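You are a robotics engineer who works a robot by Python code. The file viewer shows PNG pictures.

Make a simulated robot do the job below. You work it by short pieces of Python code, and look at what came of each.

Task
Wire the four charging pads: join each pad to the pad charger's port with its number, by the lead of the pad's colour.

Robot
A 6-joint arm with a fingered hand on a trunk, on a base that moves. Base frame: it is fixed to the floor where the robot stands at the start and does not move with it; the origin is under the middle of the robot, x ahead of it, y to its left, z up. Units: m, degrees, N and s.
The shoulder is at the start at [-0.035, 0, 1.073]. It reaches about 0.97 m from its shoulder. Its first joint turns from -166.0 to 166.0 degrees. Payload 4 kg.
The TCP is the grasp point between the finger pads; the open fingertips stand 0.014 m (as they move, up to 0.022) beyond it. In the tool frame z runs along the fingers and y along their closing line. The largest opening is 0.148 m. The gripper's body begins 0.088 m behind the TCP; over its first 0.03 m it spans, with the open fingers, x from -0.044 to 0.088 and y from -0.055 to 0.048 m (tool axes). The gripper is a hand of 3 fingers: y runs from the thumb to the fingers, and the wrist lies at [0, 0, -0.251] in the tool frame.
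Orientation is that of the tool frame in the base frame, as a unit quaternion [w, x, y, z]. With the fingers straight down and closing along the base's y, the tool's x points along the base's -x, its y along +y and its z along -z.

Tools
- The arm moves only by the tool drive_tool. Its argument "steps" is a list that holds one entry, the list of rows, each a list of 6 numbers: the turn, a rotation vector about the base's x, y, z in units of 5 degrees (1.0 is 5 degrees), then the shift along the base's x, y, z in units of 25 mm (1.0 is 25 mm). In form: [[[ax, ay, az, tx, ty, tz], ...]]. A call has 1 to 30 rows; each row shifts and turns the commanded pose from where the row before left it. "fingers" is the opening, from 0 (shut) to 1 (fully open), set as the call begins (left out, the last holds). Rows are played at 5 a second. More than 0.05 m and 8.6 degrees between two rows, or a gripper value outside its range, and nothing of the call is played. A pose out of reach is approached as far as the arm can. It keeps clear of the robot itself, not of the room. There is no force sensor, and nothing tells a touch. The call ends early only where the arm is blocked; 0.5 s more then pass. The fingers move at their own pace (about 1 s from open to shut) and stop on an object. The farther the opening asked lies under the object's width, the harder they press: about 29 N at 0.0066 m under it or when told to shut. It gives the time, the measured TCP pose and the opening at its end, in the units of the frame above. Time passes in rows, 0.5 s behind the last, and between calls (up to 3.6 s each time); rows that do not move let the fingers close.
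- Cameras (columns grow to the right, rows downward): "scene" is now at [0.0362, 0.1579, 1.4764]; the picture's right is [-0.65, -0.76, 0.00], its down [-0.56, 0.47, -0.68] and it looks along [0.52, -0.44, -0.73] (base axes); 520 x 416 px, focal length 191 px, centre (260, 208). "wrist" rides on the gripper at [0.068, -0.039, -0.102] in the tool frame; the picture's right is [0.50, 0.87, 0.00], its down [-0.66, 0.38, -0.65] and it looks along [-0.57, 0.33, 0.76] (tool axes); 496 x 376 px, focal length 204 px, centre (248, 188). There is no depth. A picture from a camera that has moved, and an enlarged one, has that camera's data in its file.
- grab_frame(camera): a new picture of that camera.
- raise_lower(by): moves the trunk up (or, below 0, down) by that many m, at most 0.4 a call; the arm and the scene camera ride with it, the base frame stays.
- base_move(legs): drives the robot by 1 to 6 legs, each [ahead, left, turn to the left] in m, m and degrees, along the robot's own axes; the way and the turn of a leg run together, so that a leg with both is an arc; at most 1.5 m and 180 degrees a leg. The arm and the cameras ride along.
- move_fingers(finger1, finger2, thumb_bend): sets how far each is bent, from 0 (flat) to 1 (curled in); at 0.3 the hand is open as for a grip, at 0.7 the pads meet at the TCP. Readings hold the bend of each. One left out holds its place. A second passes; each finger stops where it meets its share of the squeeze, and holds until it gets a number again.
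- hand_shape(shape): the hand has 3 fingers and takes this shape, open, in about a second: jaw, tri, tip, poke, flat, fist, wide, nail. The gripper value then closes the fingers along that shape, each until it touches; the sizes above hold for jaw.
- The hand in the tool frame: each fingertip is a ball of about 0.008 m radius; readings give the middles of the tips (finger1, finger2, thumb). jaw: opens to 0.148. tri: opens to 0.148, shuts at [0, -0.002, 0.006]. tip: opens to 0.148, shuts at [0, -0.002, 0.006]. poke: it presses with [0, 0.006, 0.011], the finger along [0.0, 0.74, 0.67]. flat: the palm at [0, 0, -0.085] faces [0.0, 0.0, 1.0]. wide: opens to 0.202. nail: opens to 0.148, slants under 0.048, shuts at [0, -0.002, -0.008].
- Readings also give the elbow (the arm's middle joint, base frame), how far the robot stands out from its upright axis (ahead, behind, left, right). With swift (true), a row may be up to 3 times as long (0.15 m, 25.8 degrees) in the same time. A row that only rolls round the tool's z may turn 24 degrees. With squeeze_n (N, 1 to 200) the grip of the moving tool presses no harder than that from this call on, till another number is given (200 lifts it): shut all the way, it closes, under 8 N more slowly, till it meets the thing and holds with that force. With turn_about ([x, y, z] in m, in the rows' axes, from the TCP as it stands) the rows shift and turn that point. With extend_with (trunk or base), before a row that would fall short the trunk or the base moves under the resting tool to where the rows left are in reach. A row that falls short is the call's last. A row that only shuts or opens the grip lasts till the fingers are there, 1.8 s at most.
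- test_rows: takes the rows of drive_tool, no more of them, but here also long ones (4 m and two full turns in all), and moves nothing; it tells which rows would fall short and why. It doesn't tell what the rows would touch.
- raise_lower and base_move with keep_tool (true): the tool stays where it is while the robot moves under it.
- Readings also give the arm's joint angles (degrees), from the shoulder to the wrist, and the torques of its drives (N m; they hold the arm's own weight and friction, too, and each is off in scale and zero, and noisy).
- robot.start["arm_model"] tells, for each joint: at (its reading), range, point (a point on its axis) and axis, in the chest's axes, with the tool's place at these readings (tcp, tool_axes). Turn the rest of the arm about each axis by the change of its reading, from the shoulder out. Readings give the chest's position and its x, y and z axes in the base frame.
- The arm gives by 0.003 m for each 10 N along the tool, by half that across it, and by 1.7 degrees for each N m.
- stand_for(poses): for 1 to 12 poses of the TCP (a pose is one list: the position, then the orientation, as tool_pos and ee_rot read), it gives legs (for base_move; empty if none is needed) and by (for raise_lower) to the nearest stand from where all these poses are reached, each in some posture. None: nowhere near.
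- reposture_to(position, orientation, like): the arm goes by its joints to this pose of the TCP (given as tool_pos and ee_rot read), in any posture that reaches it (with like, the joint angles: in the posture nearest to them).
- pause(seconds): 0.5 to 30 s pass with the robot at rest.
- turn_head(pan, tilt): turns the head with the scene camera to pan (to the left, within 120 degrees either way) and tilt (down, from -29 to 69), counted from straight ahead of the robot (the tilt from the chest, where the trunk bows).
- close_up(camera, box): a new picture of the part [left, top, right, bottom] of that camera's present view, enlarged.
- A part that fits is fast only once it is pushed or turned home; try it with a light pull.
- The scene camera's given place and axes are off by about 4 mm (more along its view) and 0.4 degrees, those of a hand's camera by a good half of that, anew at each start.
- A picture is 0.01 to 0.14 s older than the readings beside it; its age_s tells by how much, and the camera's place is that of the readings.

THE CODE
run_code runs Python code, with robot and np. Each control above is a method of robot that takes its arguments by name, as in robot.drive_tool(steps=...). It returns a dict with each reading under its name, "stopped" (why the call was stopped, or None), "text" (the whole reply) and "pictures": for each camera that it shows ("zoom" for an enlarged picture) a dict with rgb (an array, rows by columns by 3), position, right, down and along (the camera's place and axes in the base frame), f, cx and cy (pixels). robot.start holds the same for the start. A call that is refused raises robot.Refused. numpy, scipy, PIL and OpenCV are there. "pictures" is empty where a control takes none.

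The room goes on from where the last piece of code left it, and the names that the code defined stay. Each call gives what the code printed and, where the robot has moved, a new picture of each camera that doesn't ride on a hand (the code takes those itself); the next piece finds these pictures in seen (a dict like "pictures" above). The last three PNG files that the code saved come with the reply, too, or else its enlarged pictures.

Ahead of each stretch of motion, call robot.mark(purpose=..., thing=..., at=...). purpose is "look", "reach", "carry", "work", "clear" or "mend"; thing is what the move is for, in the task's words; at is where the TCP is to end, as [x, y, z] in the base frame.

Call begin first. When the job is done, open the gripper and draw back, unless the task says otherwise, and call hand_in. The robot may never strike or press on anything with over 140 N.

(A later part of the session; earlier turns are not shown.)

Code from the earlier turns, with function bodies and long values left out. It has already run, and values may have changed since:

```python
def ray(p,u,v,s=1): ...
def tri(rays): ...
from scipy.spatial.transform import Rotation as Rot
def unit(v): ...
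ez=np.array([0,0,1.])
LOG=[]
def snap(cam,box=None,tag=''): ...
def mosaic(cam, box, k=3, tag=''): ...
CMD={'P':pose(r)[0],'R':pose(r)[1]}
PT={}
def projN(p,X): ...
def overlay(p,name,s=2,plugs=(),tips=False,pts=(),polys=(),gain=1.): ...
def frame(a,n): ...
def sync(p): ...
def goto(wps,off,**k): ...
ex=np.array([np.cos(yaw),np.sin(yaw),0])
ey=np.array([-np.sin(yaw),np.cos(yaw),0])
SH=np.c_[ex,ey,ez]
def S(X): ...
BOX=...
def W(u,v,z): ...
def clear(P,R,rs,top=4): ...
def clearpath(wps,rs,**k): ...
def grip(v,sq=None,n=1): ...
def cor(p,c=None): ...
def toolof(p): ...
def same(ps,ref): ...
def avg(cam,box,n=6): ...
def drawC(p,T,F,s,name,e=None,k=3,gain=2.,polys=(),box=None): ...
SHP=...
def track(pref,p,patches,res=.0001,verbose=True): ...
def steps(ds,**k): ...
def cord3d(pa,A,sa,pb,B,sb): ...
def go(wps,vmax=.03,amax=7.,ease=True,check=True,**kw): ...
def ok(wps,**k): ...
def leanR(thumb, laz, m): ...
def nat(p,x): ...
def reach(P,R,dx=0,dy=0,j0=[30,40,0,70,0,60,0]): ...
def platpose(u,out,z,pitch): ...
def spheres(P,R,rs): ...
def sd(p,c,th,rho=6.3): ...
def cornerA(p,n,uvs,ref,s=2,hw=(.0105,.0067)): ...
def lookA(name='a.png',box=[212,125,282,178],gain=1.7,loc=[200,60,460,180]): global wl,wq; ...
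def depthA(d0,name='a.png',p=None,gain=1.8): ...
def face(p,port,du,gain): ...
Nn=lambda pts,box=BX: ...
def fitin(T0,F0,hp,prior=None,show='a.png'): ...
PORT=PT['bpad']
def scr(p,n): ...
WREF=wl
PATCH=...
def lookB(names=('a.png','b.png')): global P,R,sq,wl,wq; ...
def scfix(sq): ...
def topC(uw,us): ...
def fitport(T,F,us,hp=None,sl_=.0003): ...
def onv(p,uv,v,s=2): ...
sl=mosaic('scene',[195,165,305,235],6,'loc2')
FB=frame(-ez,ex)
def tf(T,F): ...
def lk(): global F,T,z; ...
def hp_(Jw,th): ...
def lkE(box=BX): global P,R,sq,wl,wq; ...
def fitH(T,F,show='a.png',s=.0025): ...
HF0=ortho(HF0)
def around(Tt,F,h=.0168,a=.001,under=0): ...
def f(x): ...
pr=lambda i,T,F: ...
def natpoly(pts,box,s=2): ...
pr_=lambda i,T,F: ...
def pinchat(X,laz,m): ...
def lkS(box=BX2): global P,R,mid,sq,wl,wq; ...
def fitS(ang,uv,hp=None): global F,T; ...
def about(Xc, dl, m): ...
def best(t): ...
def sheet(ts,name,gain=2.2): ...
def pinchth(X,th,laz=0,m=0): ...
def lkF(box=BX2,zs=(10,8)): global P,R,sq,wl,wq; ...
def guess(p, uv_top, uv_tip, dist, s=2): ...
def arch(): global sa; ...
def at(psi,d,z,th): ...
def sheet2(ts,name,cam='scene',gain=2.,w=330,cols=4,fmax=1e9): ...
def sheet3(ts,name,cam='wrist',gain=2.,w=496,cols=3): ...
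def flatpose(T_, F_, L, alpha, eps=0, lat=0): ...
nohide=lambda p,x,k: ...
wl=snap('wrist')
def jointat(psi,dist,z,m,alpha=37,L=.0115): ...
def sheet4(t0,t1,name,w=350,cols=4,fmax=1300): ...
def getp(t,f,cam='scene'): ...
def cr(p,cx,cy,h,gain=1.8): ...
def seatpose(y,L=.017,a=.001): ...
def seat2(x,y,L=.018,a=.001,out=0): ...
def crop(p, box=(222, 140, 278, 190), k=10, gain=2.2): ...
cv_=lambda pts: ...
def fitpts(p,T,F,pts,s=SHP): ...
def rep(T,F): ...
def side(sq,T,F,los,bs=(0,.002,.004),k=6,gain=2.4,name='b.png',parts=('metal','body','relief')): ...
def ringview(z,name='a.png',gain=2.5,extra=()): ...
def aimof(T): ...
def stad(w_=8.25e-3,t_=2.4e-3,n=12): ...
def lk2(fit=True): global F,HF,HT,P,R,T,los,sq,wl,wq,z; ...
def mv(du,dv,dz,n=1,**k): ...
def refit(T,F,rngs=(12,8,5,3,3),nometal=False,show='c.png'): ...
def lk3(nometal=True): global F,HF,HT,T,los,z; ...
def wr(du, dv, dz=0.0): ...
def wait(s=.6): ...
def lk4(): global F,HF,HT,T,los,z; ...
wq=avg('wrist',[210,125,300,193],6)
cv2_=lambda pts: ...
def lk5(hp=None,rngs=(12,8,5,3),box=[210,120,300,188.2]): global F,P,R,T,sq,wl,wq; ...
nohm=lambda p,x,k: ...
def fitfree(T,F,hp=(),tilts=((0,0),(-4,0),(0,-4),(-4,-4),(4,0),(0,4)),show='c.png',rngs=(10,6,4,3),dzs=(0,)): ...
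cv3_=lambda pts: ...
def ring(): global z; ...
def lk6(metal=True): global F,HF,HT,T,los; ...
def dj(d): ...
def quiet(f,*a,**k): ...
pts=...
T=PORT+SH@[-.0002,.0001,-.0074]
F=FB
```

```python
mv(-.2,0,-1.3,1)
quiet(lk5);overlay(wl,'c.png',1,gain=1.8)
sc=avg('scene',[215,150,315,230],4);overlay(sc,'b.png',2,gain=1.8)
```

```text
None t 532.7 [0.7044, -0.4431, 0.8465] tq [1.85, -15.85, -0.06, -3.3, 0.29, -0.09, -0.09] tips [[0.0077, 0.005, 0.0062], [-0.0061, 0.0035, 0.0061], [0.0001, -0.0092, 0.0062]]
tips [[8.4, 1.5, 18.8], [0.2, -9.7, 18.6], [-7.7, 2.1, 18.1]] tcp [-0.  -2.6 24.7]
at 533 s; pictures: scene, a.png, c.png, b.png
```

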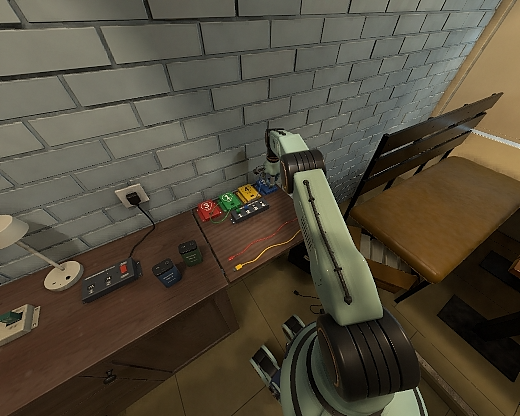

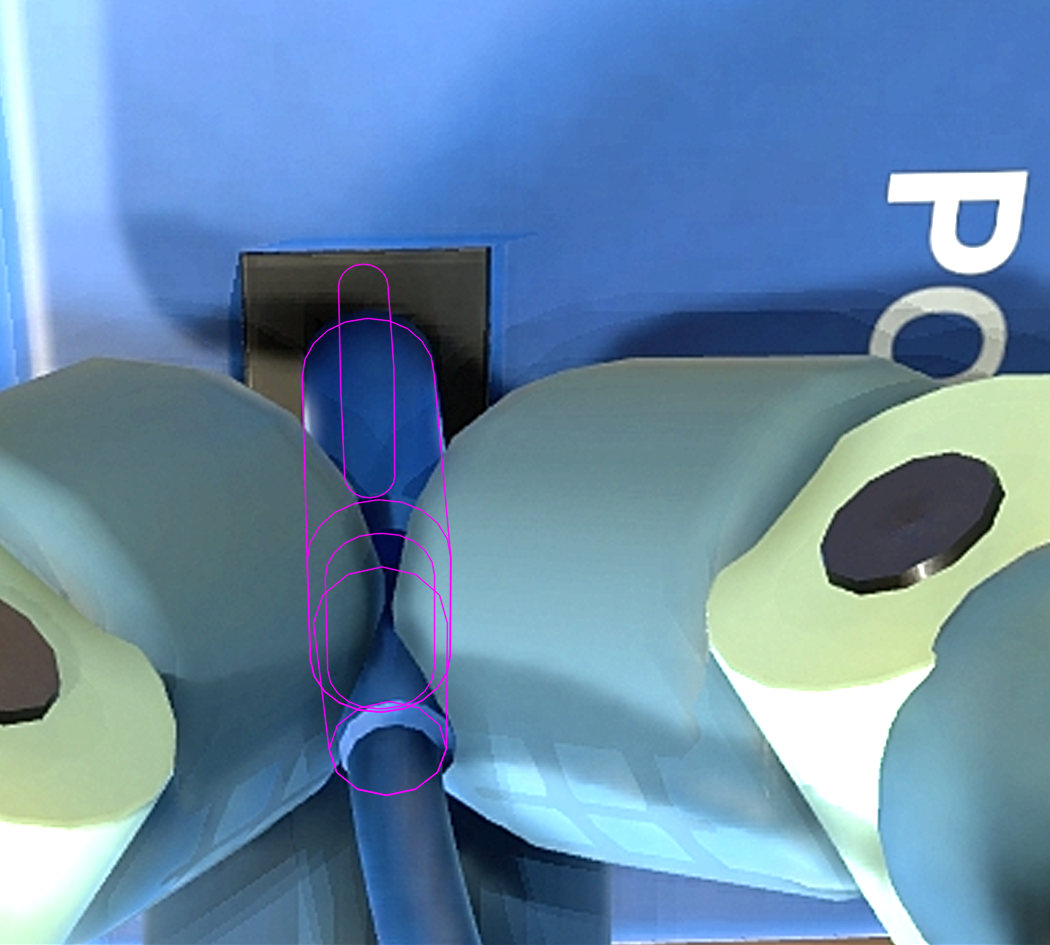

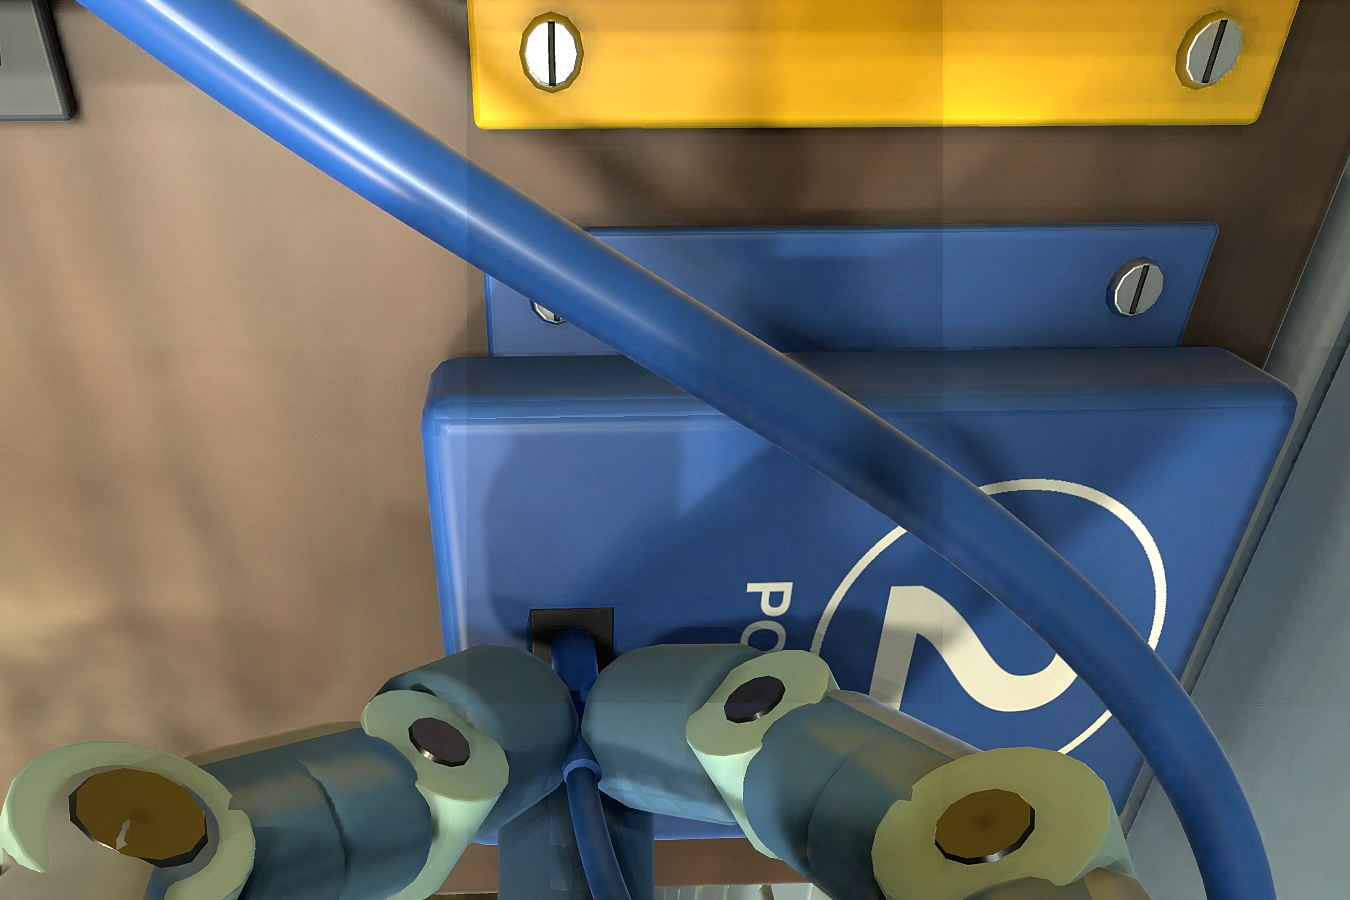

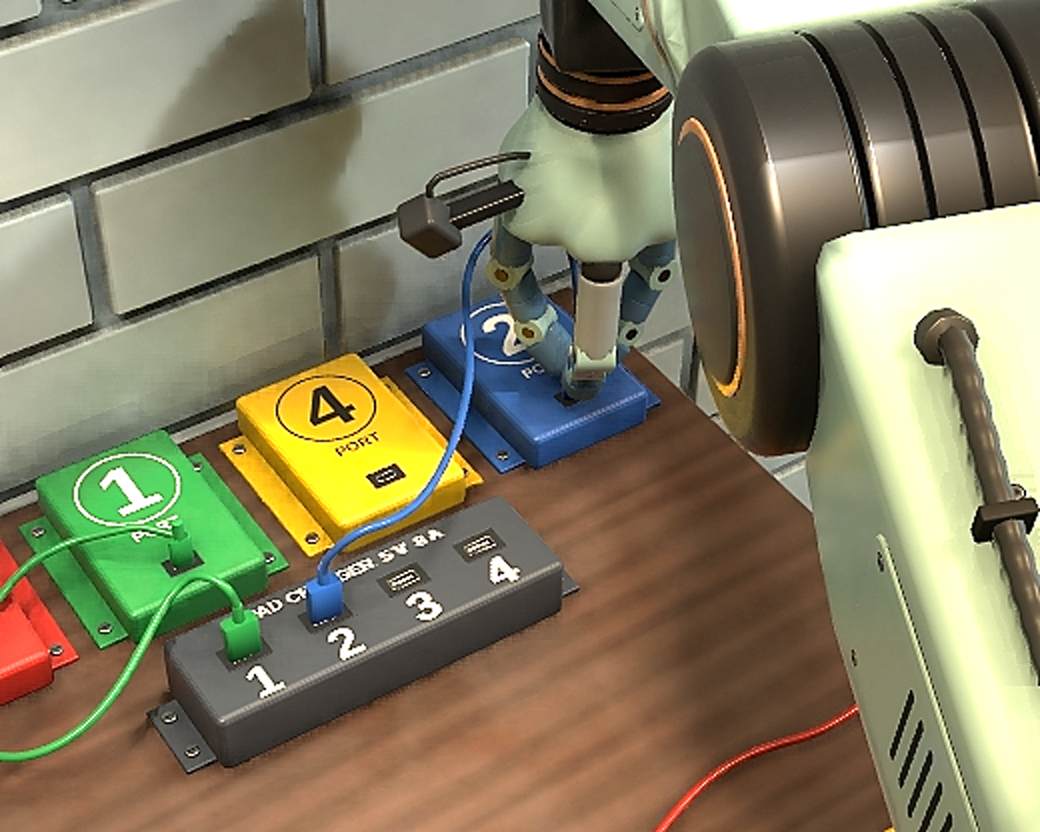

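```python
off=sync(wl);print(off[0]*1000)
Pc,Rc=CMD['P'].copy(),CMD['R'].copy()
robot.mark(purpose='clear',thing='blue lead',at=[float(x) for x in Pc+ez*.14])
wps=[(Pc+ez*.008,Rc),(Pc+ez*.05+ey*.003,Rc),(Pc+ez*.14-ex*.012+ey*.004,Rot.from_rotvec(-ey*np.radians(4)).as_matrix()@Rc)]
print(ok(wps,vmax=.02))
steps([ez*.004,ez*.003],fingers=0.25)
go(wps[1:],vmax=.02)
sc=avg('scene',[205,135,325,231],4);overlay(sc,'b.png',2,gain=1.8)
wl=snap('wrist',tag='loc');overlay(wl,'a.png',2,gain=1.8)
```

```text
[-0.3607  0.7446 -7.6761]
every row is in reach
None t 533.6 [0.7041, -0.4421, 0.847] tq [3.05, -25.54, 0.49, -7.11, 0.1, -0.24, -0.01] tips [[0.0231, 0.0131, 0.0061], [-0.0224, 0.0124, 0.0061], [0.0003, -0.0271, 0.0058]]
rows 7 t 535.4 pos [ 0.6932 -0.4368  0.9805] err mm [ 1.4 -1.9 -0.7] deg [-0.21 -0.3  -0.2 ] j [33.3, 45.6, 0.0, 47.6, 8.2, 72.9, 3.2] tq [3.03, -22.88, 0.48, -7.91, 0.1, -0.09, -0.01] bend [0.6, 0.6, 0.6] tips [[0.0231, 0.0131, 0.0061], [-0.0224, 0.0124, 0.0061], [0.0003, -0.0271, 0.0058]]
at 536 s; pictures: scene, b.png, a.png
```

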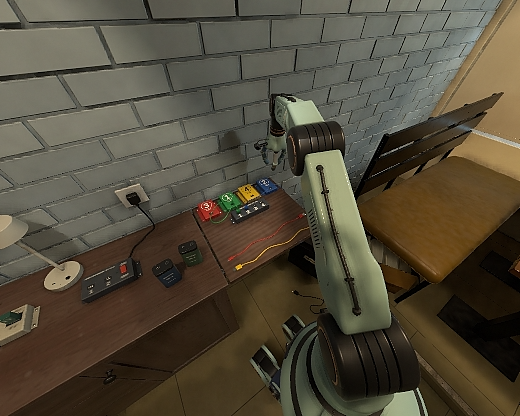

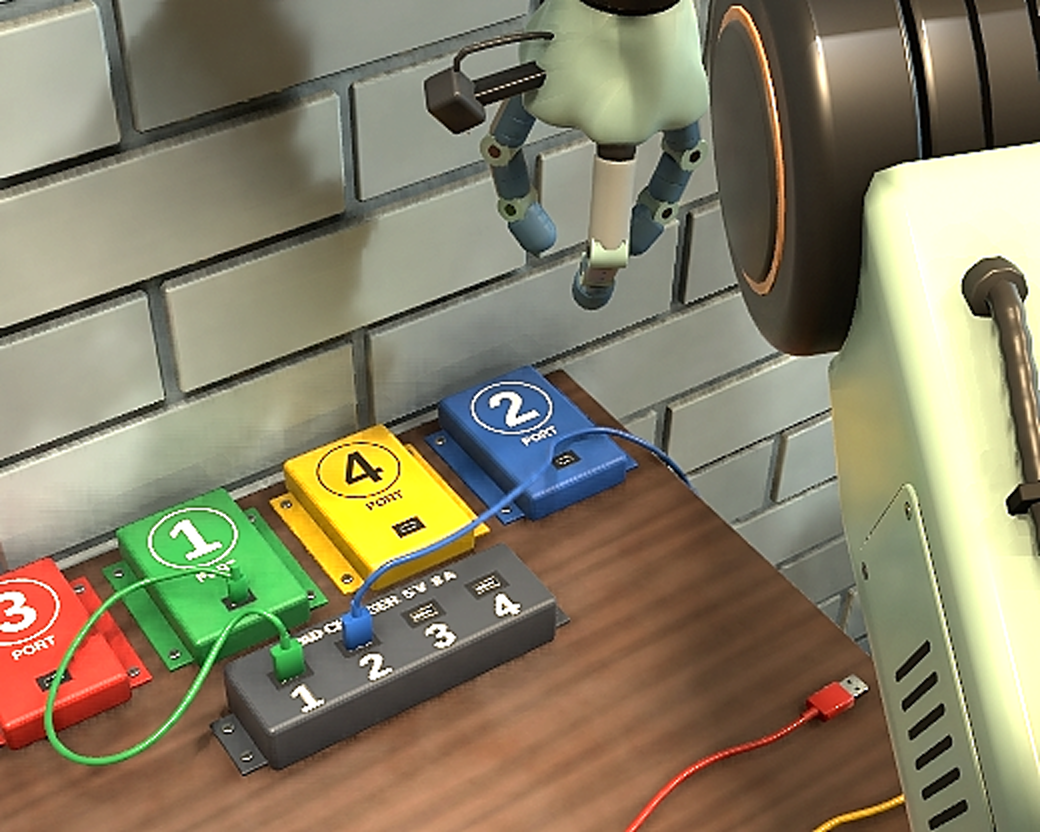

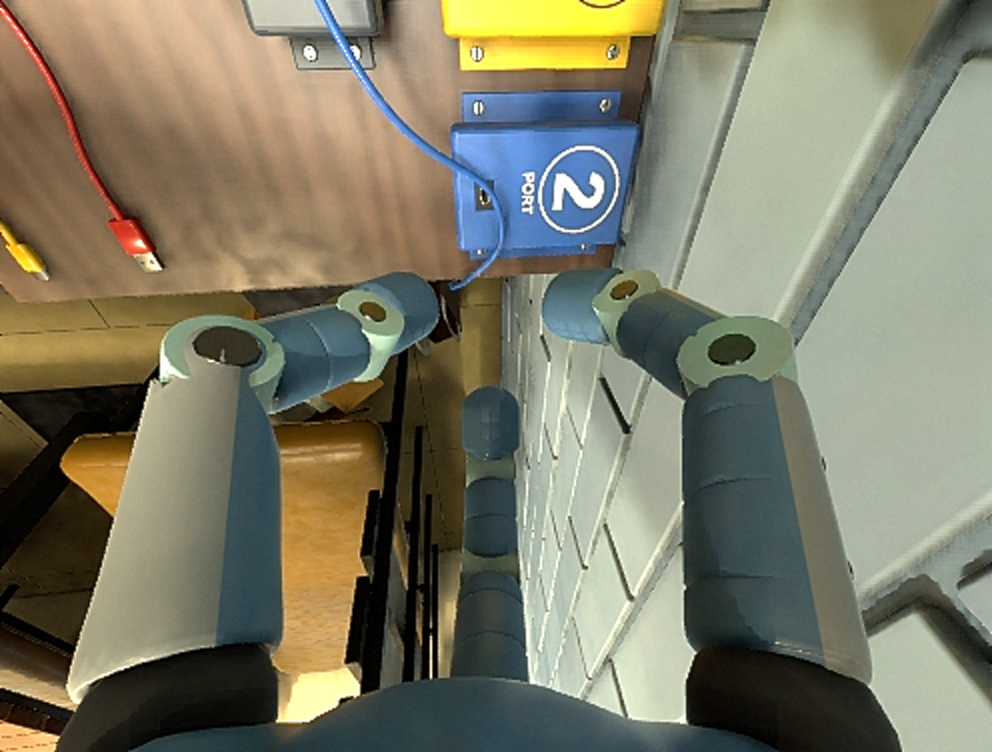

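```python
for i in range(3): snap('wrist');LOG.pop()
wq=avg('wrist',[190,115,280,183],6);wl=mosaic('wrist',[130,0,400,180],5,'loc');same([wq],wl);track(WREF,wl,PATCH);P,R=toolof(wl)
overlay(wq,'a.png',2,gain=2.5)
u_=projN(cor(sl),PT['p2']+ez*.014-ey*.0)/6+[195,165];sq=avg('scene',[u_[0]-12.5,u_[1]-10,u_[0]+12.5,u_[1]+10],8);same([sq],sl);overlay(sq,'b.png',2,gain=2.2)
u_=projN(cor(sl),W(.73,-.42,.80))/6+[195,165];sq2=avg('scene',[u_[0]-15,u_[1]-12,u_[0]+15,u_[1]+12],8);same([sq2],sl);overlay(sq2,'c.png',2,gain=2.2)
```

```text
located by ['bs1', 'bs2', 'port', 'two', 'ys', 'ys2'] shift mm [ 0.42 -0.13  2.51] [-0.01  0.06 -0.11] res [-0.03 -0.01 -0.06  0.    0.16  0.08 -0.    0.04  0.01 -0.15 -0.06  0.05]
located by ['bs1', 'bs2', 'port', 'two', 'ys', 'ys2'] shift mm [ 0.37 -0.11  2.45] [-0.02  0.05 -0.1 ] res [-0.03 -0.01 -0.04  0.01  0.13  0.09  0.01 -0.   -0.01 -0.13 -0.04  0.06]
[('bs1', 0.96), ('bs2', 0.91), ('port', 0.98), ('two', 0.98), ('ys', 0.96), ('ys2', 0.89)]
at 536 s; pictures: a.png, b.png, c.png
```

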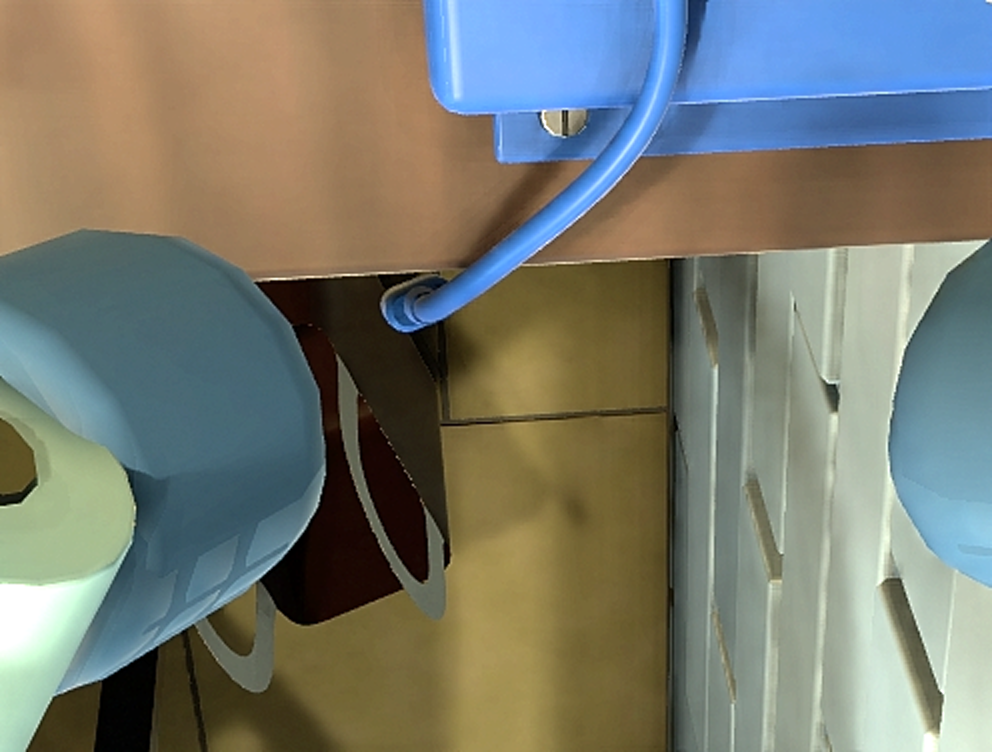

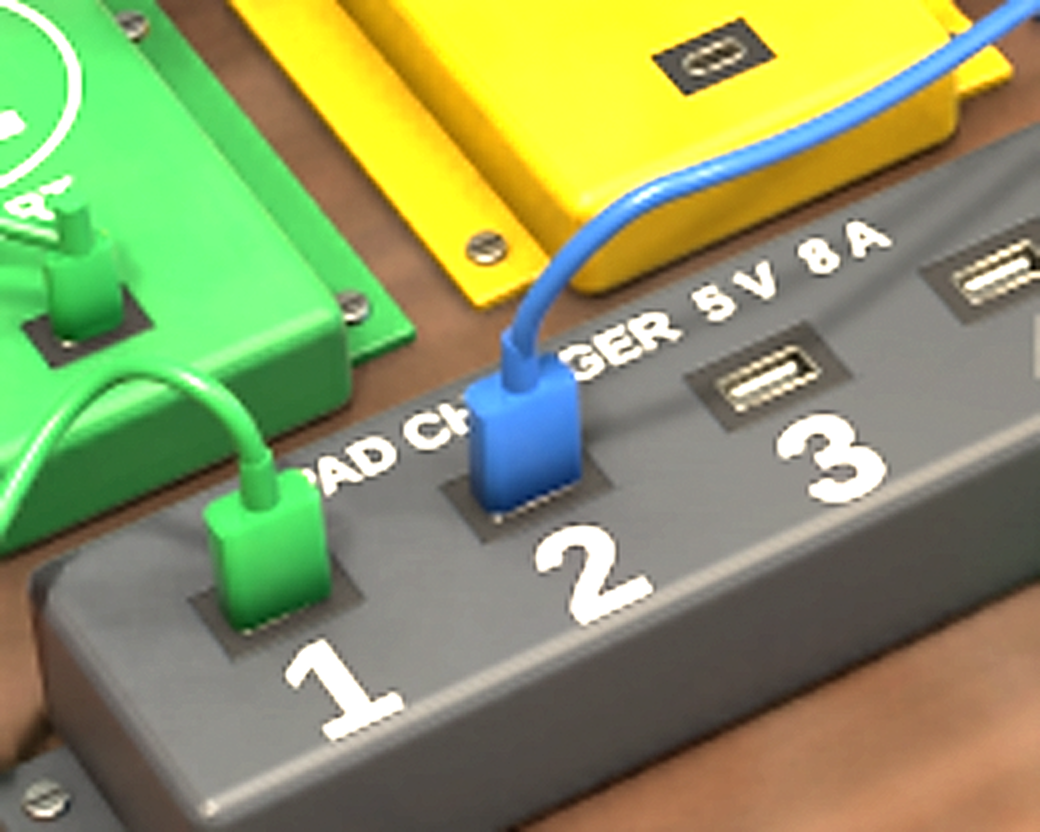

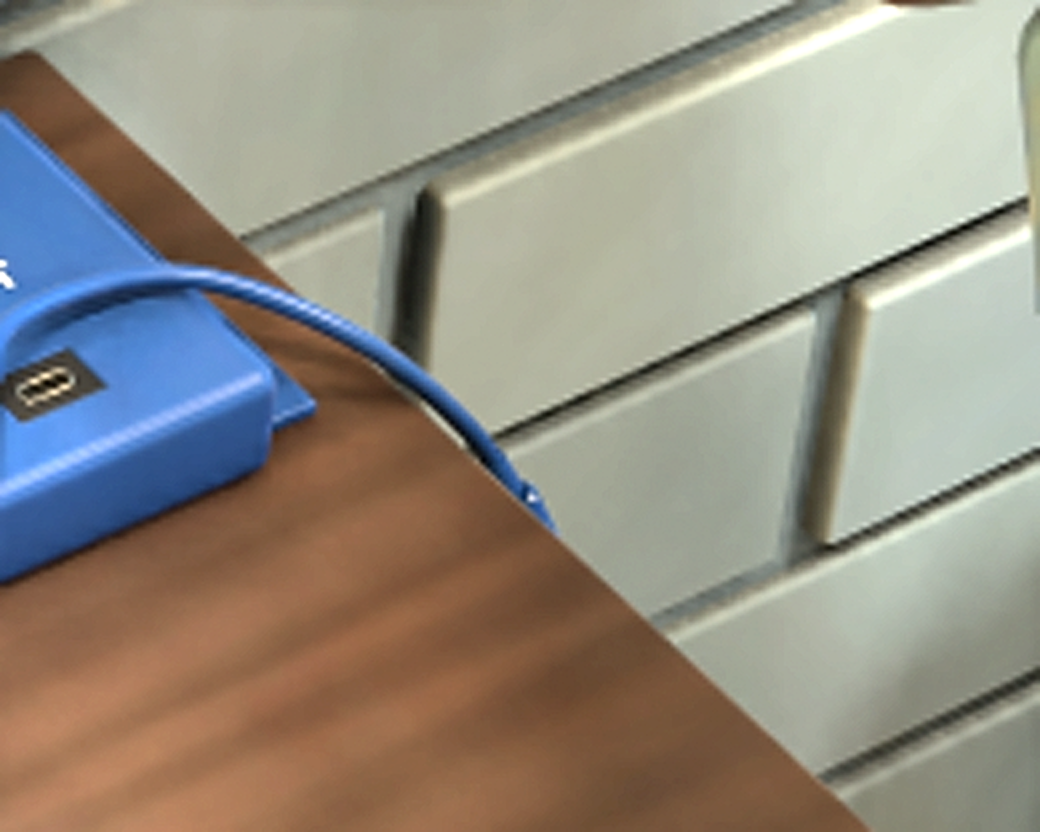

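```python
wz=avg('wrist',[218,134,244,153.7],10);same([wz],wl);overlay(wz,'a.png',2,gain=2.8)
u_=projN(cor(sl),W(.725,-.43,.785))/6+[195,165];sz=avg('scene',[u_[0]-7.5,u_[1]-6,u_[0]+7.5,u_[1]+6],12);same([sz],sl);overlay(sz,'b.png',2,gain=2.2)
A=[(680,10),(668,70),(640,130),(590,185),(530,238),(480,275),(440,302),(418,312)]
Bp=[(10,345),(60,303),(120,280),(190,275),(260,295),(330,325),(400,365),(460,420),(510,475),(545,520)]
X=cord3d(wq,A,2,sq2,Bp,2)
print(S(cor(wq)['position']))
```

```text
(680, 10) [ 0.7667 -0.3612  0.8294] 0.01 47
(668, 70) [ 0.7655 -0.369   0.8278] 0.1 63
(640, 130) [ 0.7623 -0.3765  0.8267] 0.01 80
(590, 185) [ 0.7565 -0.3851  0.8226] 0.03 102
(530, 238) [ 0.7492 -0.3944  0.817 ] 0.06 127
(480, 275) [ 0.7428 -0.4029  0.8101] 0.02 149
(440, 302) [ 0.7374 -0.4143  0.7954] 0.0 177
(418, 312) [ 0.7342 -0.4212  0.7851] 0.01 196
[ 0.7353 -0.2623  1.0812]
at 536 s; pictures: a.png, b.png
```

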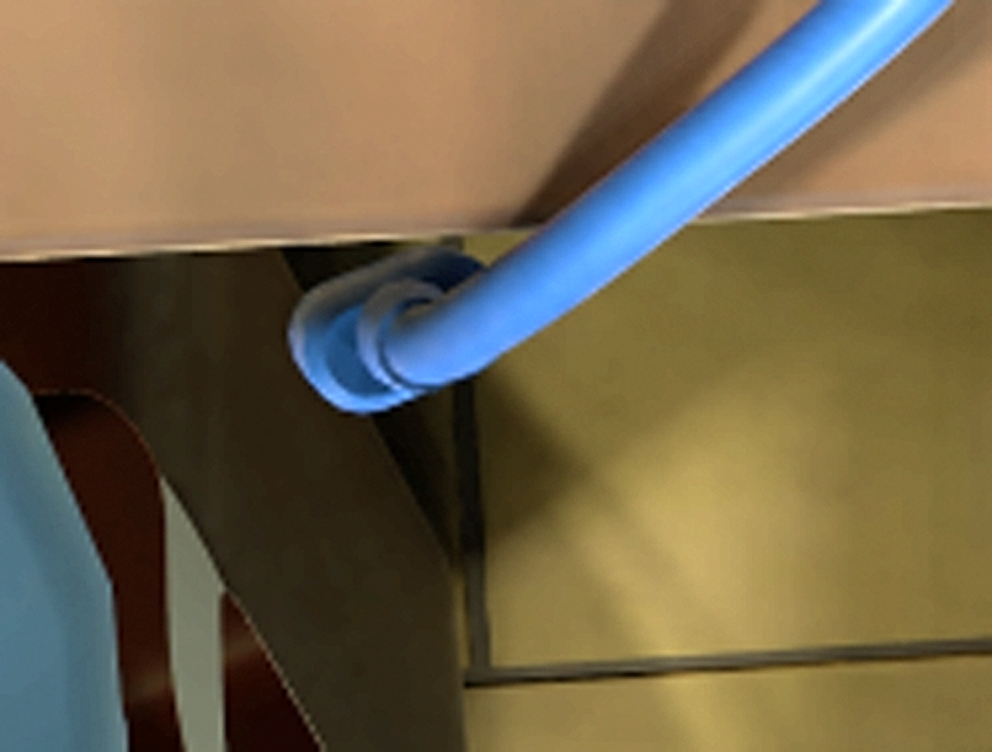

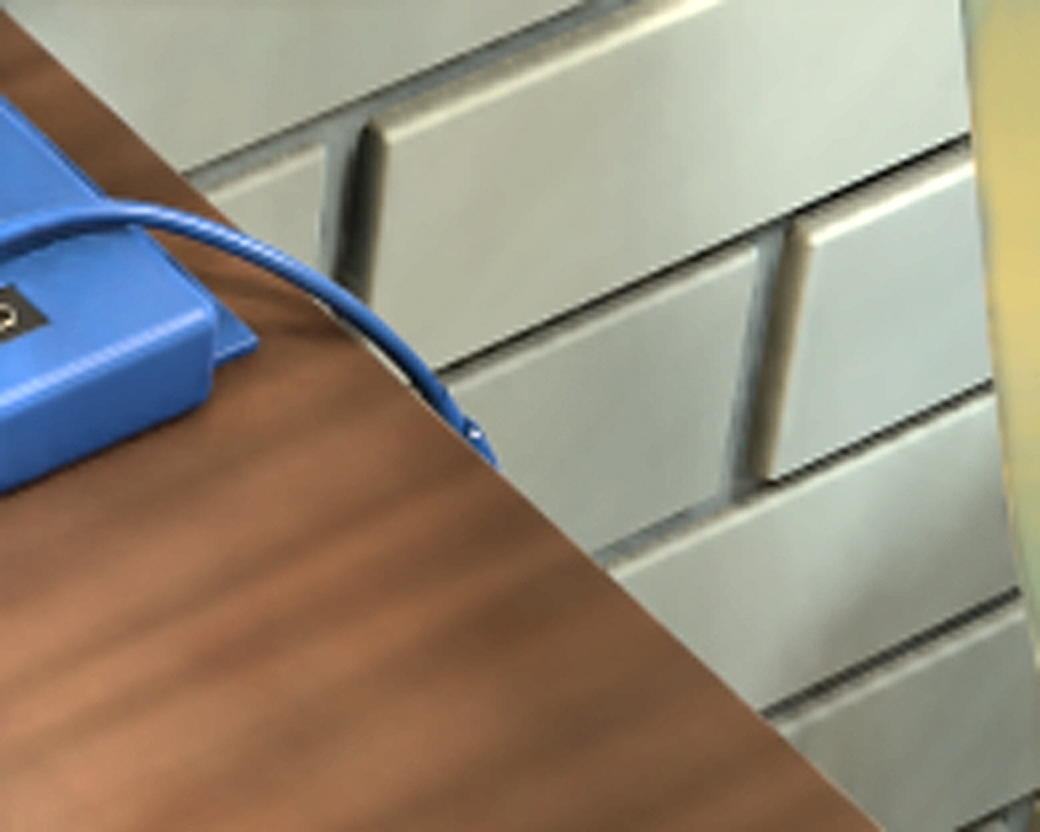

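```python
Xr,e=tri([ray(cor(wz),407,343,2),ray(cor(sz),444,397,2)]);print(S(Xr),e)
a0=unit(SH@np.array([-.05,-.44,-.9]));w0=unit(SH@np.array([.83,.48,-.28]));F0=frame(a0,np.cross(a0,w0));T0=Xr+a0*.0327
k_=lambda pts:nat(wz,np.array(pts)/2.)
pts={'body':k_([(290,335),(305,295),(350,272),(420,246),(470,255),(305,378),(340,408),(385,411)]),'rear2':k_([(322,350),(335,320),(345,388)]),'top':k_([(375,345),(385,318),(410,303),(390,380)]),'relief':k_([(358,330),(375,295),(410,280)])}
T1,F1=fitpts(wz,T0,F0,pts)
o,d=ray(cor(wz),407,343,2);T1=T1+unit(T1-o)*(np.linalg.norm(Xr-o)-np.linalg.norm(T1-F1[:,2]*.0327-o))
print(S(T1),(SH.T@F1).round(3).tolist());drawC(wz,T1,F1,SHP,'a.png',k=4,gain=2.8);drawC(sz,T1,F1,SHP,'b.png',k=6,gain=2.2)
print(BOX,HF0.round(3))
```

```text
[ 0.7346 -0.4205  0.7861] [0.00046880881499287134, 0.0004688088149928966]
rms 0.68
[ 0.7334 -0.4339  0.7563] [[0.957, 0.282, -0.062], [0.232, -0.88, -0.416], [-0.172, 0.383, -0.907]]
{'shelf': ([0.438, -0.405, 0.777], [0.85, 0.045, 0.8018]), 'charger': ([0.654, -0.268, 0.8018], [0.708, -0.091, 0.837]), 'wall': ([0.855, -2, 0], [1.2, 2, 3]), 'sideboard': ([0.445, 0.055, 0], [0.85, 1.5, 0.8038]), 'bank': ([0.55, 0.1, 0.8018], [0.66, 0.26, 0.92]), 'gpad': ([0.741, np.float64(-0.1593153013266643), 0.8018], [0.846, np.float64(-0.0913153013266643), 0.825]), 'bpad': ([0.741, np.float64(-0.3744985799684054), 0.8018], [0.846, np.float64(-0.30649857996840546), 0.825]), 'rpad': ([0.741, np.float64(-0.05163852673719654), 0.8018], [0.846, np.float64(0.016361473262803468), 0.825]), 'ypad': ([0.741, np.float64(-0.26707059772801317), 0.8018], [0.846, np.float64(-0.19907059772801317), 0.825]), 'gC': ([0.752, -0.131, 0.824], [0.76, -0.119, 0.851]), 'bA': ([0.68, np.float64(-0.1669096543070784), 0.836], [0.688, np.float64(-0.15170965430707842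), 0.857]), 'bAr': ([0.681, np.float64(-0.16230965430707842), 0.857], [0.687, np.float64(-0.1563096543070784), 0.867]), 'gA': ([0.68, np.float64(-0.12692851526334437), 0.836], [0.688, np.float64(-0.11172851526334437), 0.859]), 'gAr': ([0.681, np.float64(-0.12232851526334437), 0.859], [0.687, np.float64(-0.11632851526334437), 0.869])} [[ 0.866  0.5    0.   ]
 [-0.5    0.866  0.   ]
 [ 0.     0.     1.   ]]
at 536 s; pictures: a.png, b.png
```

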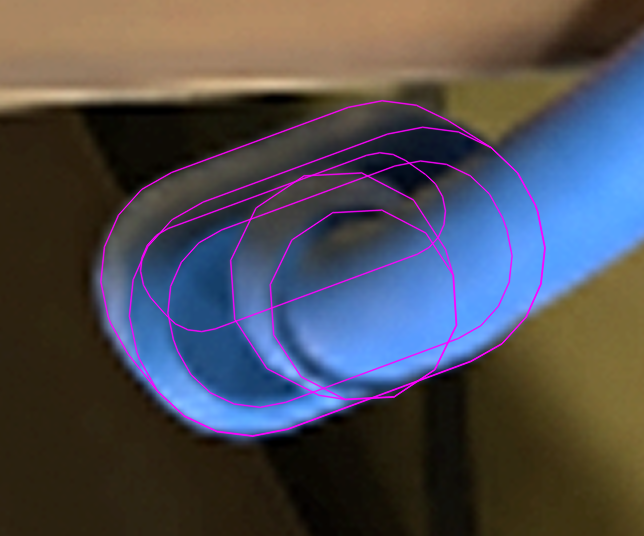

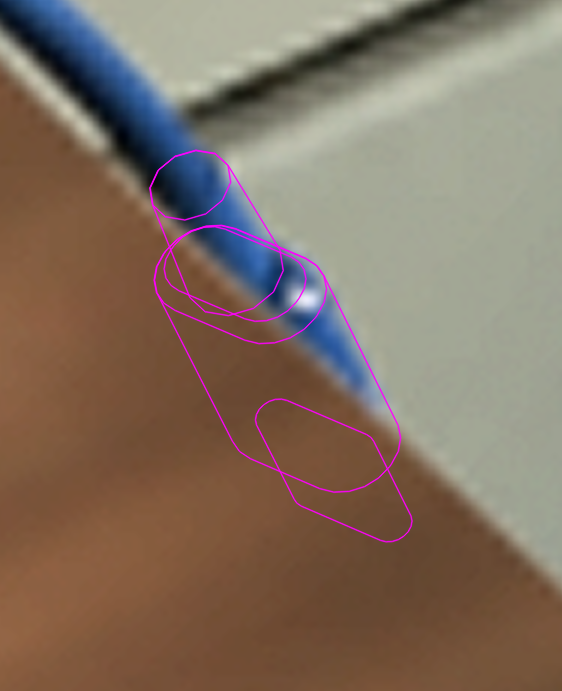

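```python
TC=T1.copy();FC=Rot.from_rotvec(F1[:,2]*np.radians(-5)).as_matrix()@F1
if (SH.T@FC)[1,0]<(SH.T@F1)[1,0]: FC=Rot.from_rotvec(F1[:,2]*np.radians(5)).as_matrix()@F1
print((SH.T@FC).round(3))
G=TC-FC[:,2]*.0185
def cand(th,laz,m,out,a=.0025,r=.0165):
    R_=leanR(th,laz,m);cd=R_@np.array([.866,-.5,0]);P_=G-cd*a-ey*out-R_[:,2]*.0062
    tilt=np.degrees(np.arcsin(FC[:,2]@cd));tw=np.degrees(np.arcsin(FC[:,2]@(R_@np.array([.5,.866,0]))))
    thin=np.degrees(np.arcsin(R_[:,2]@FC[:,0]));roll=np.degrees(np.arctan2(-FC[:,0]@(R_@np.array([.5,.866,0])),-FC[:,0]@cd))
    return P_,R_,round(thin,1),round(tw,1),round(roll,1)
for th in (260,270,280):
  for laz,m in ((0,0),(270,5),(250,8),(270,9),(230,10)):
    for out in (.003,):
        P_,R_,thin,tw,roll=cand(th,laz,m,out);j,e=reach(P_,R_,j0=[35,60,0,40,0,70,-110])
        print(th,laz,m,out,'thin',thin,'wide',tw,'roll',roll,[(float(a),b) for a,b,c in clear(P_,R_,[.0165]*3,3)],float(clear(P_,R_,[.009]*3,1)[0][0]),j[3],j[6],e)
```

```text
[[ 0.929  0.364 -0.062]
 [ 0.308 -0.856 -0.416]
 [-0.205  0.367 -0.907]]
260 0 0 0.003 thin 11.8 wide -21.7 roll 1.7 [(-8.4, 'dj0'), (-4.2, 'l0'), (-1.7, 'cap0')] -4.6 12.0 -110.0 0.023
260 270 5 0.003 thin 13.3 wide -26.2 roll 2.7 [(-6.5, 'dj0'), (-1.8, 'l0'), (-0.8, 'cap0')] -2.6 12.0 -113.0 0.065
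260 250 8 0.003 thin 16.7 wide -27.6 roll 3.3 [(-5.6, 'dj0'), (-1.7, 'l0'), (-0.3, 'cap0')] -1.5 12.0 -114.0 0.049
260 270 9 0.003 thin 14.5 wide -29.9 roll 3.7 [(-4.9, 'dj0'), (0.1, 'cap0'), (0.4, 'l0')] -0.9 12.0 -114.0 0.1
260 230 10 0.003 thin 20.2 wide -26.4 roll 3.2 [(-5.6, 'dj0'), (-3.3, 'l0'), (-0.4, 'cap0')] -1.6 15.0 -116.0 0.0
270 0 0 0.003 thin 11.8 wide -19.2 roll 11.7 [(-4.5, 'dj0'), (-4.5, 'dj1'), (-3.1, 'l0')] -1.5 12.0 -120.0 0.021
270 270 5 0.003 thin 13.3 wide -23.3 roll 12.7 [(-2.6, 'dj0'), (-2.6, 'dj1'), (0.1, 'l0')] 0.5 12.0 -123.0 0.064
270 250 8 0.003 thin 16.7 wide -24.0 roll 13.3 [(-1.7, 'dj0'), (-1.5, 'dj1'), (0.6, 'l0')] 1.5 12.0 -124.0 0.047
270 270 9 0.003 thin 14.5 wide -26.6 roll 13.7 [(-1.0, 'dj0'), (-1.0, 'dj1'), (2.7, 'l0')] 2.2 12.0 -124.0 0.099
270 230 10 0.003 thin 20.2 wide -22.4 roll 13.2 [(-1.7, 'dj0'), (-1.4, 'dj1'), (-0.7, 'l0')] 1.5 17.0 -126.0 0.0
280 0 0 0.003 thin 11.8 wide -16.2 roll 21.7 [(-9.2, 'dj1'), (-4.2, 'l1'), (-2.5, 'cap1')] -5.3 12.0 -130.0 0.02
280 270 5 0.003 thin 13.3 wide -19.7 roll 22.7 [(-7.3, 'dj1'), (-1.9, 'l1'), (-1.5, 'cap1')] -3.3 12.0 -133.0 0.062
280 250 8 0.003 thin 16.7 wide -19.8 roll 23.3 [(-6.2, 'dj1'), (-0.9, 'cap1'), (0.8, 'l1')] -2.2 12.0 -134.0 0.046
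280 270 9 0.003 thin 14.5 wide -22.5 roll 23.7 [(-5.7, 'dj1'), (-0.7, 'cap1'), (0.2, 'l1')] -1.6 12.0 -134.0 0.097
280 230 10 0.003 thin 20.2 wide -17.7 roll 23.2 [(-6.0, 'dj1'), (-0.8, 'cap1'), (2.6, 'dj0')] -2.0 18.0 -137.0 0.0
at 536 s; pictures: none, as the robot has not moved
```

```python
Cc=W(.7452,-.3997,.8128)
Rk=leanR(141,170,8);Pk=Cc+Rk[:,1]*.0035-Rk[:,2]*.0052
print(S(Pk),reach(Pk,Rk),clear(Pk,Rk,[.018]*3,5),clear(Pk,Rk,[.009]*3,2))
for n,c,r_ in spheres(Pk,Rk,[.018]*3):
    d=min(np.linalg.norm(c-(X[i]*(1-s)+X[i+1]*s)) for i in range(len(X)-1) for s in np.linspace(0,1,6))-r_-.0019
    if d<.008: print(n,round(d*1000,1))
off=sync(wl);print(off[0]*1000)
Ph=Pk-Rk[:,2]*.04
wps=[(Ph+ez*.04+ey*.01,Rk),(Ph,Rk)]
robot.mark(purpose='mend',thing='blue lead, cord behind the pad plug',at=[float(x) for x in Pk])
goto(wps,off,fingers=0.135)
for i in range(3): snap('wrist');LOG.pop()
wq=avg('wrist',[190,95,310,186],5);wl=mosaic('wrist',[130,0,400,180],5,'loc');same([wq],wl);track(WREF,wl,PATCH);P,R=toolof(wl)
overlay(wq,'a.png',2,gain=2.2,polys=[np.r_[X,X[::-1]]],pts=[Cc])
```

```text
[ 0.7472 -0.4018  0.8184] ([36.0, 60.0, 0.0, 46.0, 10.0, 58.0, 6.0], np.float64(0.0)) [(np.float64(1.1), 'tip2', 'shelf'), (np.float64(5.5), 'tip0', 'shelf'), (np.float64(7.0), 'dj0', 'bpad'), (np.float64(7.3), 'cap2', 'shelf'), (np.float64(7.7), 'cap2', 'bpad')] [(np.float64(4.5), 'tip2', 'shelf'), (np.float64(6.7), 'tip0', 'shelf')]
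tip0 6.0
cap0 3.4
dj0 6.5
tip1 6.7
tip2 6.0
[-0.7139  0.667  -1.338 ]
rows 5 t 537.1 pos [ 0.6807 -0.4968  0.8529] err mm [-0.3 -1.4 -3.7] deg [-0.12  0.07  0.12] j [36.9, 56.3, 0.0, 48.7, 9.7, 60.0, 6.0] tq [3.33, -25.37, 0.12, -7.21, 0.03, -0.3, -0.01] bend [0.66, 0.65, 0.65] tips [[0.0146, 0.0083, 0.0063], [-0.0151, 0.0092, 0.0052], [-0.0004, -0.0175, 0.0072]]
located by ['port'] shift mm [-0.11 -0.59  0.02] [-0.01  0.   -0.  ] res [-0.  0.]
located by ['port', 'two'] shift mm [-0.09 -0.6  -0.06] [-0.01  0.01  0.04] res [ 0.01  0.04 -0.01 -0.04]
[('port', 0.99), ('two', 0.67)]
at 537 s; pictures: scene, a.png
```

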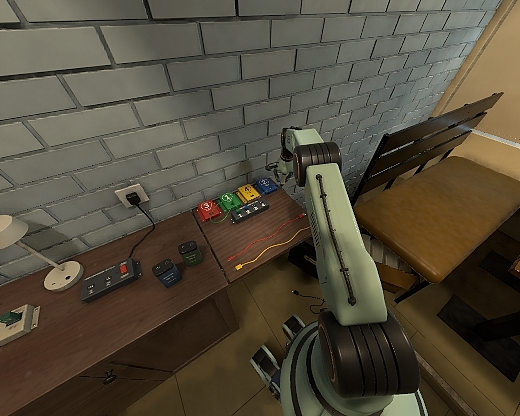

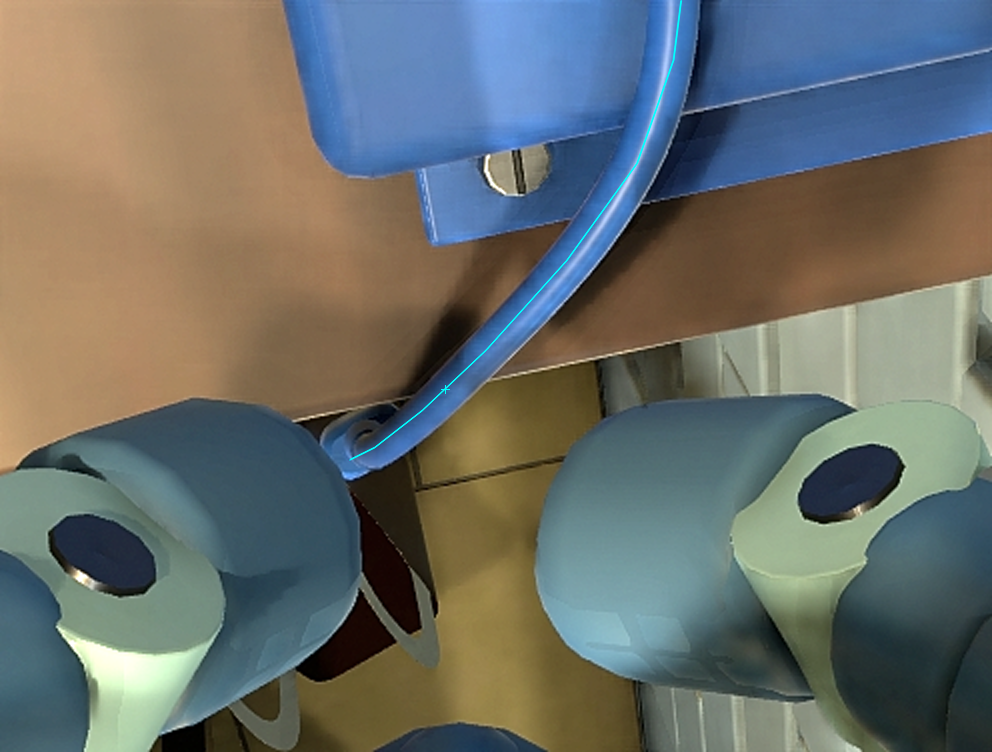

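```python
Rk=leanR(141,170,3);Pk=Cc+Rk[:,1]*.0035-Rk[:,2]*.0062+ez*.0008
print(reach(Pk,Rk),clear(Pk,Rk,[.018]*3,3))
off=(np.array([-.0003,-.0002,.0005]),np.eye(3));print(sync(wl)[0]*1000)
goto([(Pk+ez*.012,Rk),(Pk,Rk)],off,vmax=.015)
grip(0.0,5,2)
for i in range(3): snap('wrist');LOG.pop()
wq=avg('wrist',[190,115,310,206],5);overlay(wq,'a.png',2,gain=2.2)
u_=projN(cor(sl),W(.735,-.41,.81))/6+[195,165];sq=avg('scene',[u_[0]-15,u_[1]-12,u_[0]+15,u_[1]+12],6);overlay(sq,'b.png',2,gain=2.2)
```

```text
([36.0, 67.0, 0.0, 32.0, 7.0, 70.0, 9.0], np.float64(0.0)) [(np.float64(4.0), 'tip2', 'shelf'), (np.float64(5.7), 'tip0', 'shelf'), (np.float64(6.9), 'dj0', 'bpad')]
[0.0088 1.0998 2.667 ]
rows 3 t 538.2 pos [ 0.6876 -0.498   0.8191] err mm [ 0.5  0.1 -1.4] deg [-0.07 -0.25 -0.12] j [35.9, 66.5, 0.0, 32.7, 7.0, 69.9, 9.2] tq [3.45, -25.8, 0.27, -7.18, 0.13, -0.16, -0.04] bend [0.65, 0.65, 0.65] tips [[0.0149, 0.0088, 0.0061], [-0.0155, 0.0092, 0.0067], [-0.0005, -0.0175, 0.0062]]
None t 539.5 pos [0.6872, -0.4984, 0.8193] width 0.0 bend [0.67, 0.7, 0.7] tips [[0.0078, 0.0078, 0.0086], [-0.005, 0.0034, 0.0078], [-0.0003, -0.0063, 0.0087]] tq [2.68, -25.35, 0.29, -6.99, 0.31, -0.09, 0.01]
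at 540 s; pictures: scene, a.png, b.png
```

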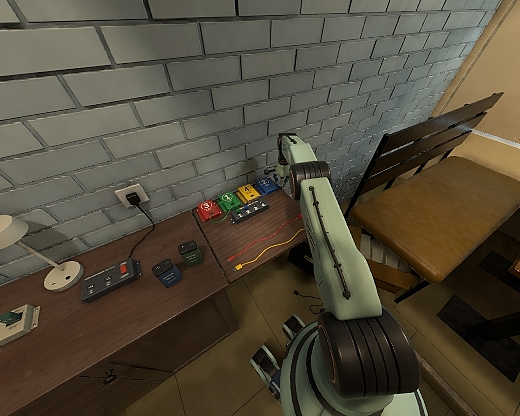

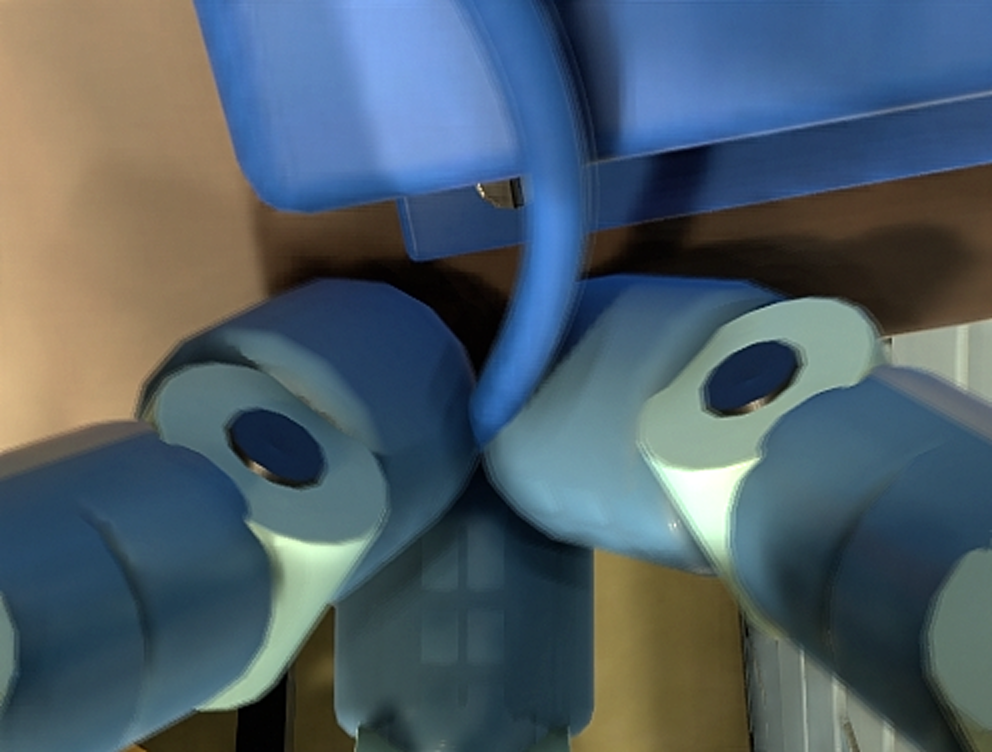

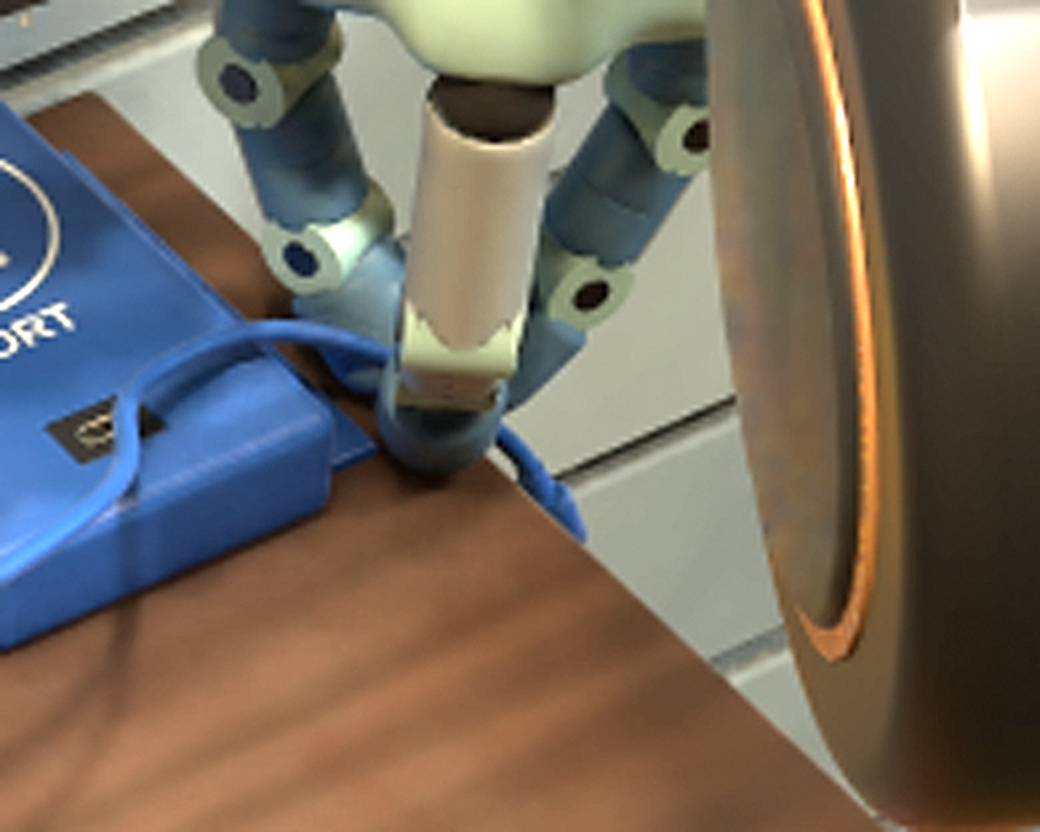

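```python
Rr=leanR(165,200,3);Pr=W(.657,-.446,.812)
wps=[(Pk+ez*.018-ey*.008-ex*.006,Rk),(W(.70,-.432,.835),leanR(153,180,3)),(Pr,Rr)]
print(clearpath(wps,[.009]*3,vmax=.015),np.linalg.norm(Pr-ez*.007-W(.684,-.1595,.867)))
robot.mark(purpose='mend',thing='blue lead, hang its pad plug over the right edge',at=[float(x) for x in Pr])
goto(wps,off,vmax=.015)
wait(.5)
for i in range(3): snap('wrist');LOG.pop()
wl=snap('wrist',tag='loc');overlay(wl,'a.png',2,gain=1.8)
u_=projN(cor(sl),W(.68,-.36,.82))/6+[195,165];sq=avg('scene',[u_[0]-35,u_[1]-28,u_[0]+35,u_[1]+28],6);overlay(sq,'b.png',2,gain=2.0)
```

```text
[(np.float64(7.2), 'tip2', 'shelf', 0), (np.float64(14.7), 'cap2', 'bpad', 1), (np.float64(23.8), 'cap0', 'shelf', 8)] 0.2943726379947702
rows 8 t 541.8 pos [ 0.5909 -0.5307  0.8122] err mm [-0.5 -0.9 -0.3] deg [-0.29 -0.28 -0.04] j [43.4, 55.0, 0.0, 59.9, 10.8, 56.4, -26.0] tq [3.9, -23.25, 0.37, -7.2, -0.23, -0.21, 0.05] bend [0.69, 0.7, 0.7] tips [[0.0072, 0.0062, 0.0075], [-0.0054, 0.0031, 0.007], [-0.0006, -0.0058, 0.008]]
t 542.3 [0.5912, -0.5307, 0.8122] tq [4.2, -23.55, 0.15, -7.16, -0.15, -0.3, 0.01] tips [[0.0072, 0.0062, 0.0075], [-0.0054, 0.0031, 0.007], [-0.0006, -0.0058, 0.008]]
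at 543 s; pictures: scene, a.png, b.png
```

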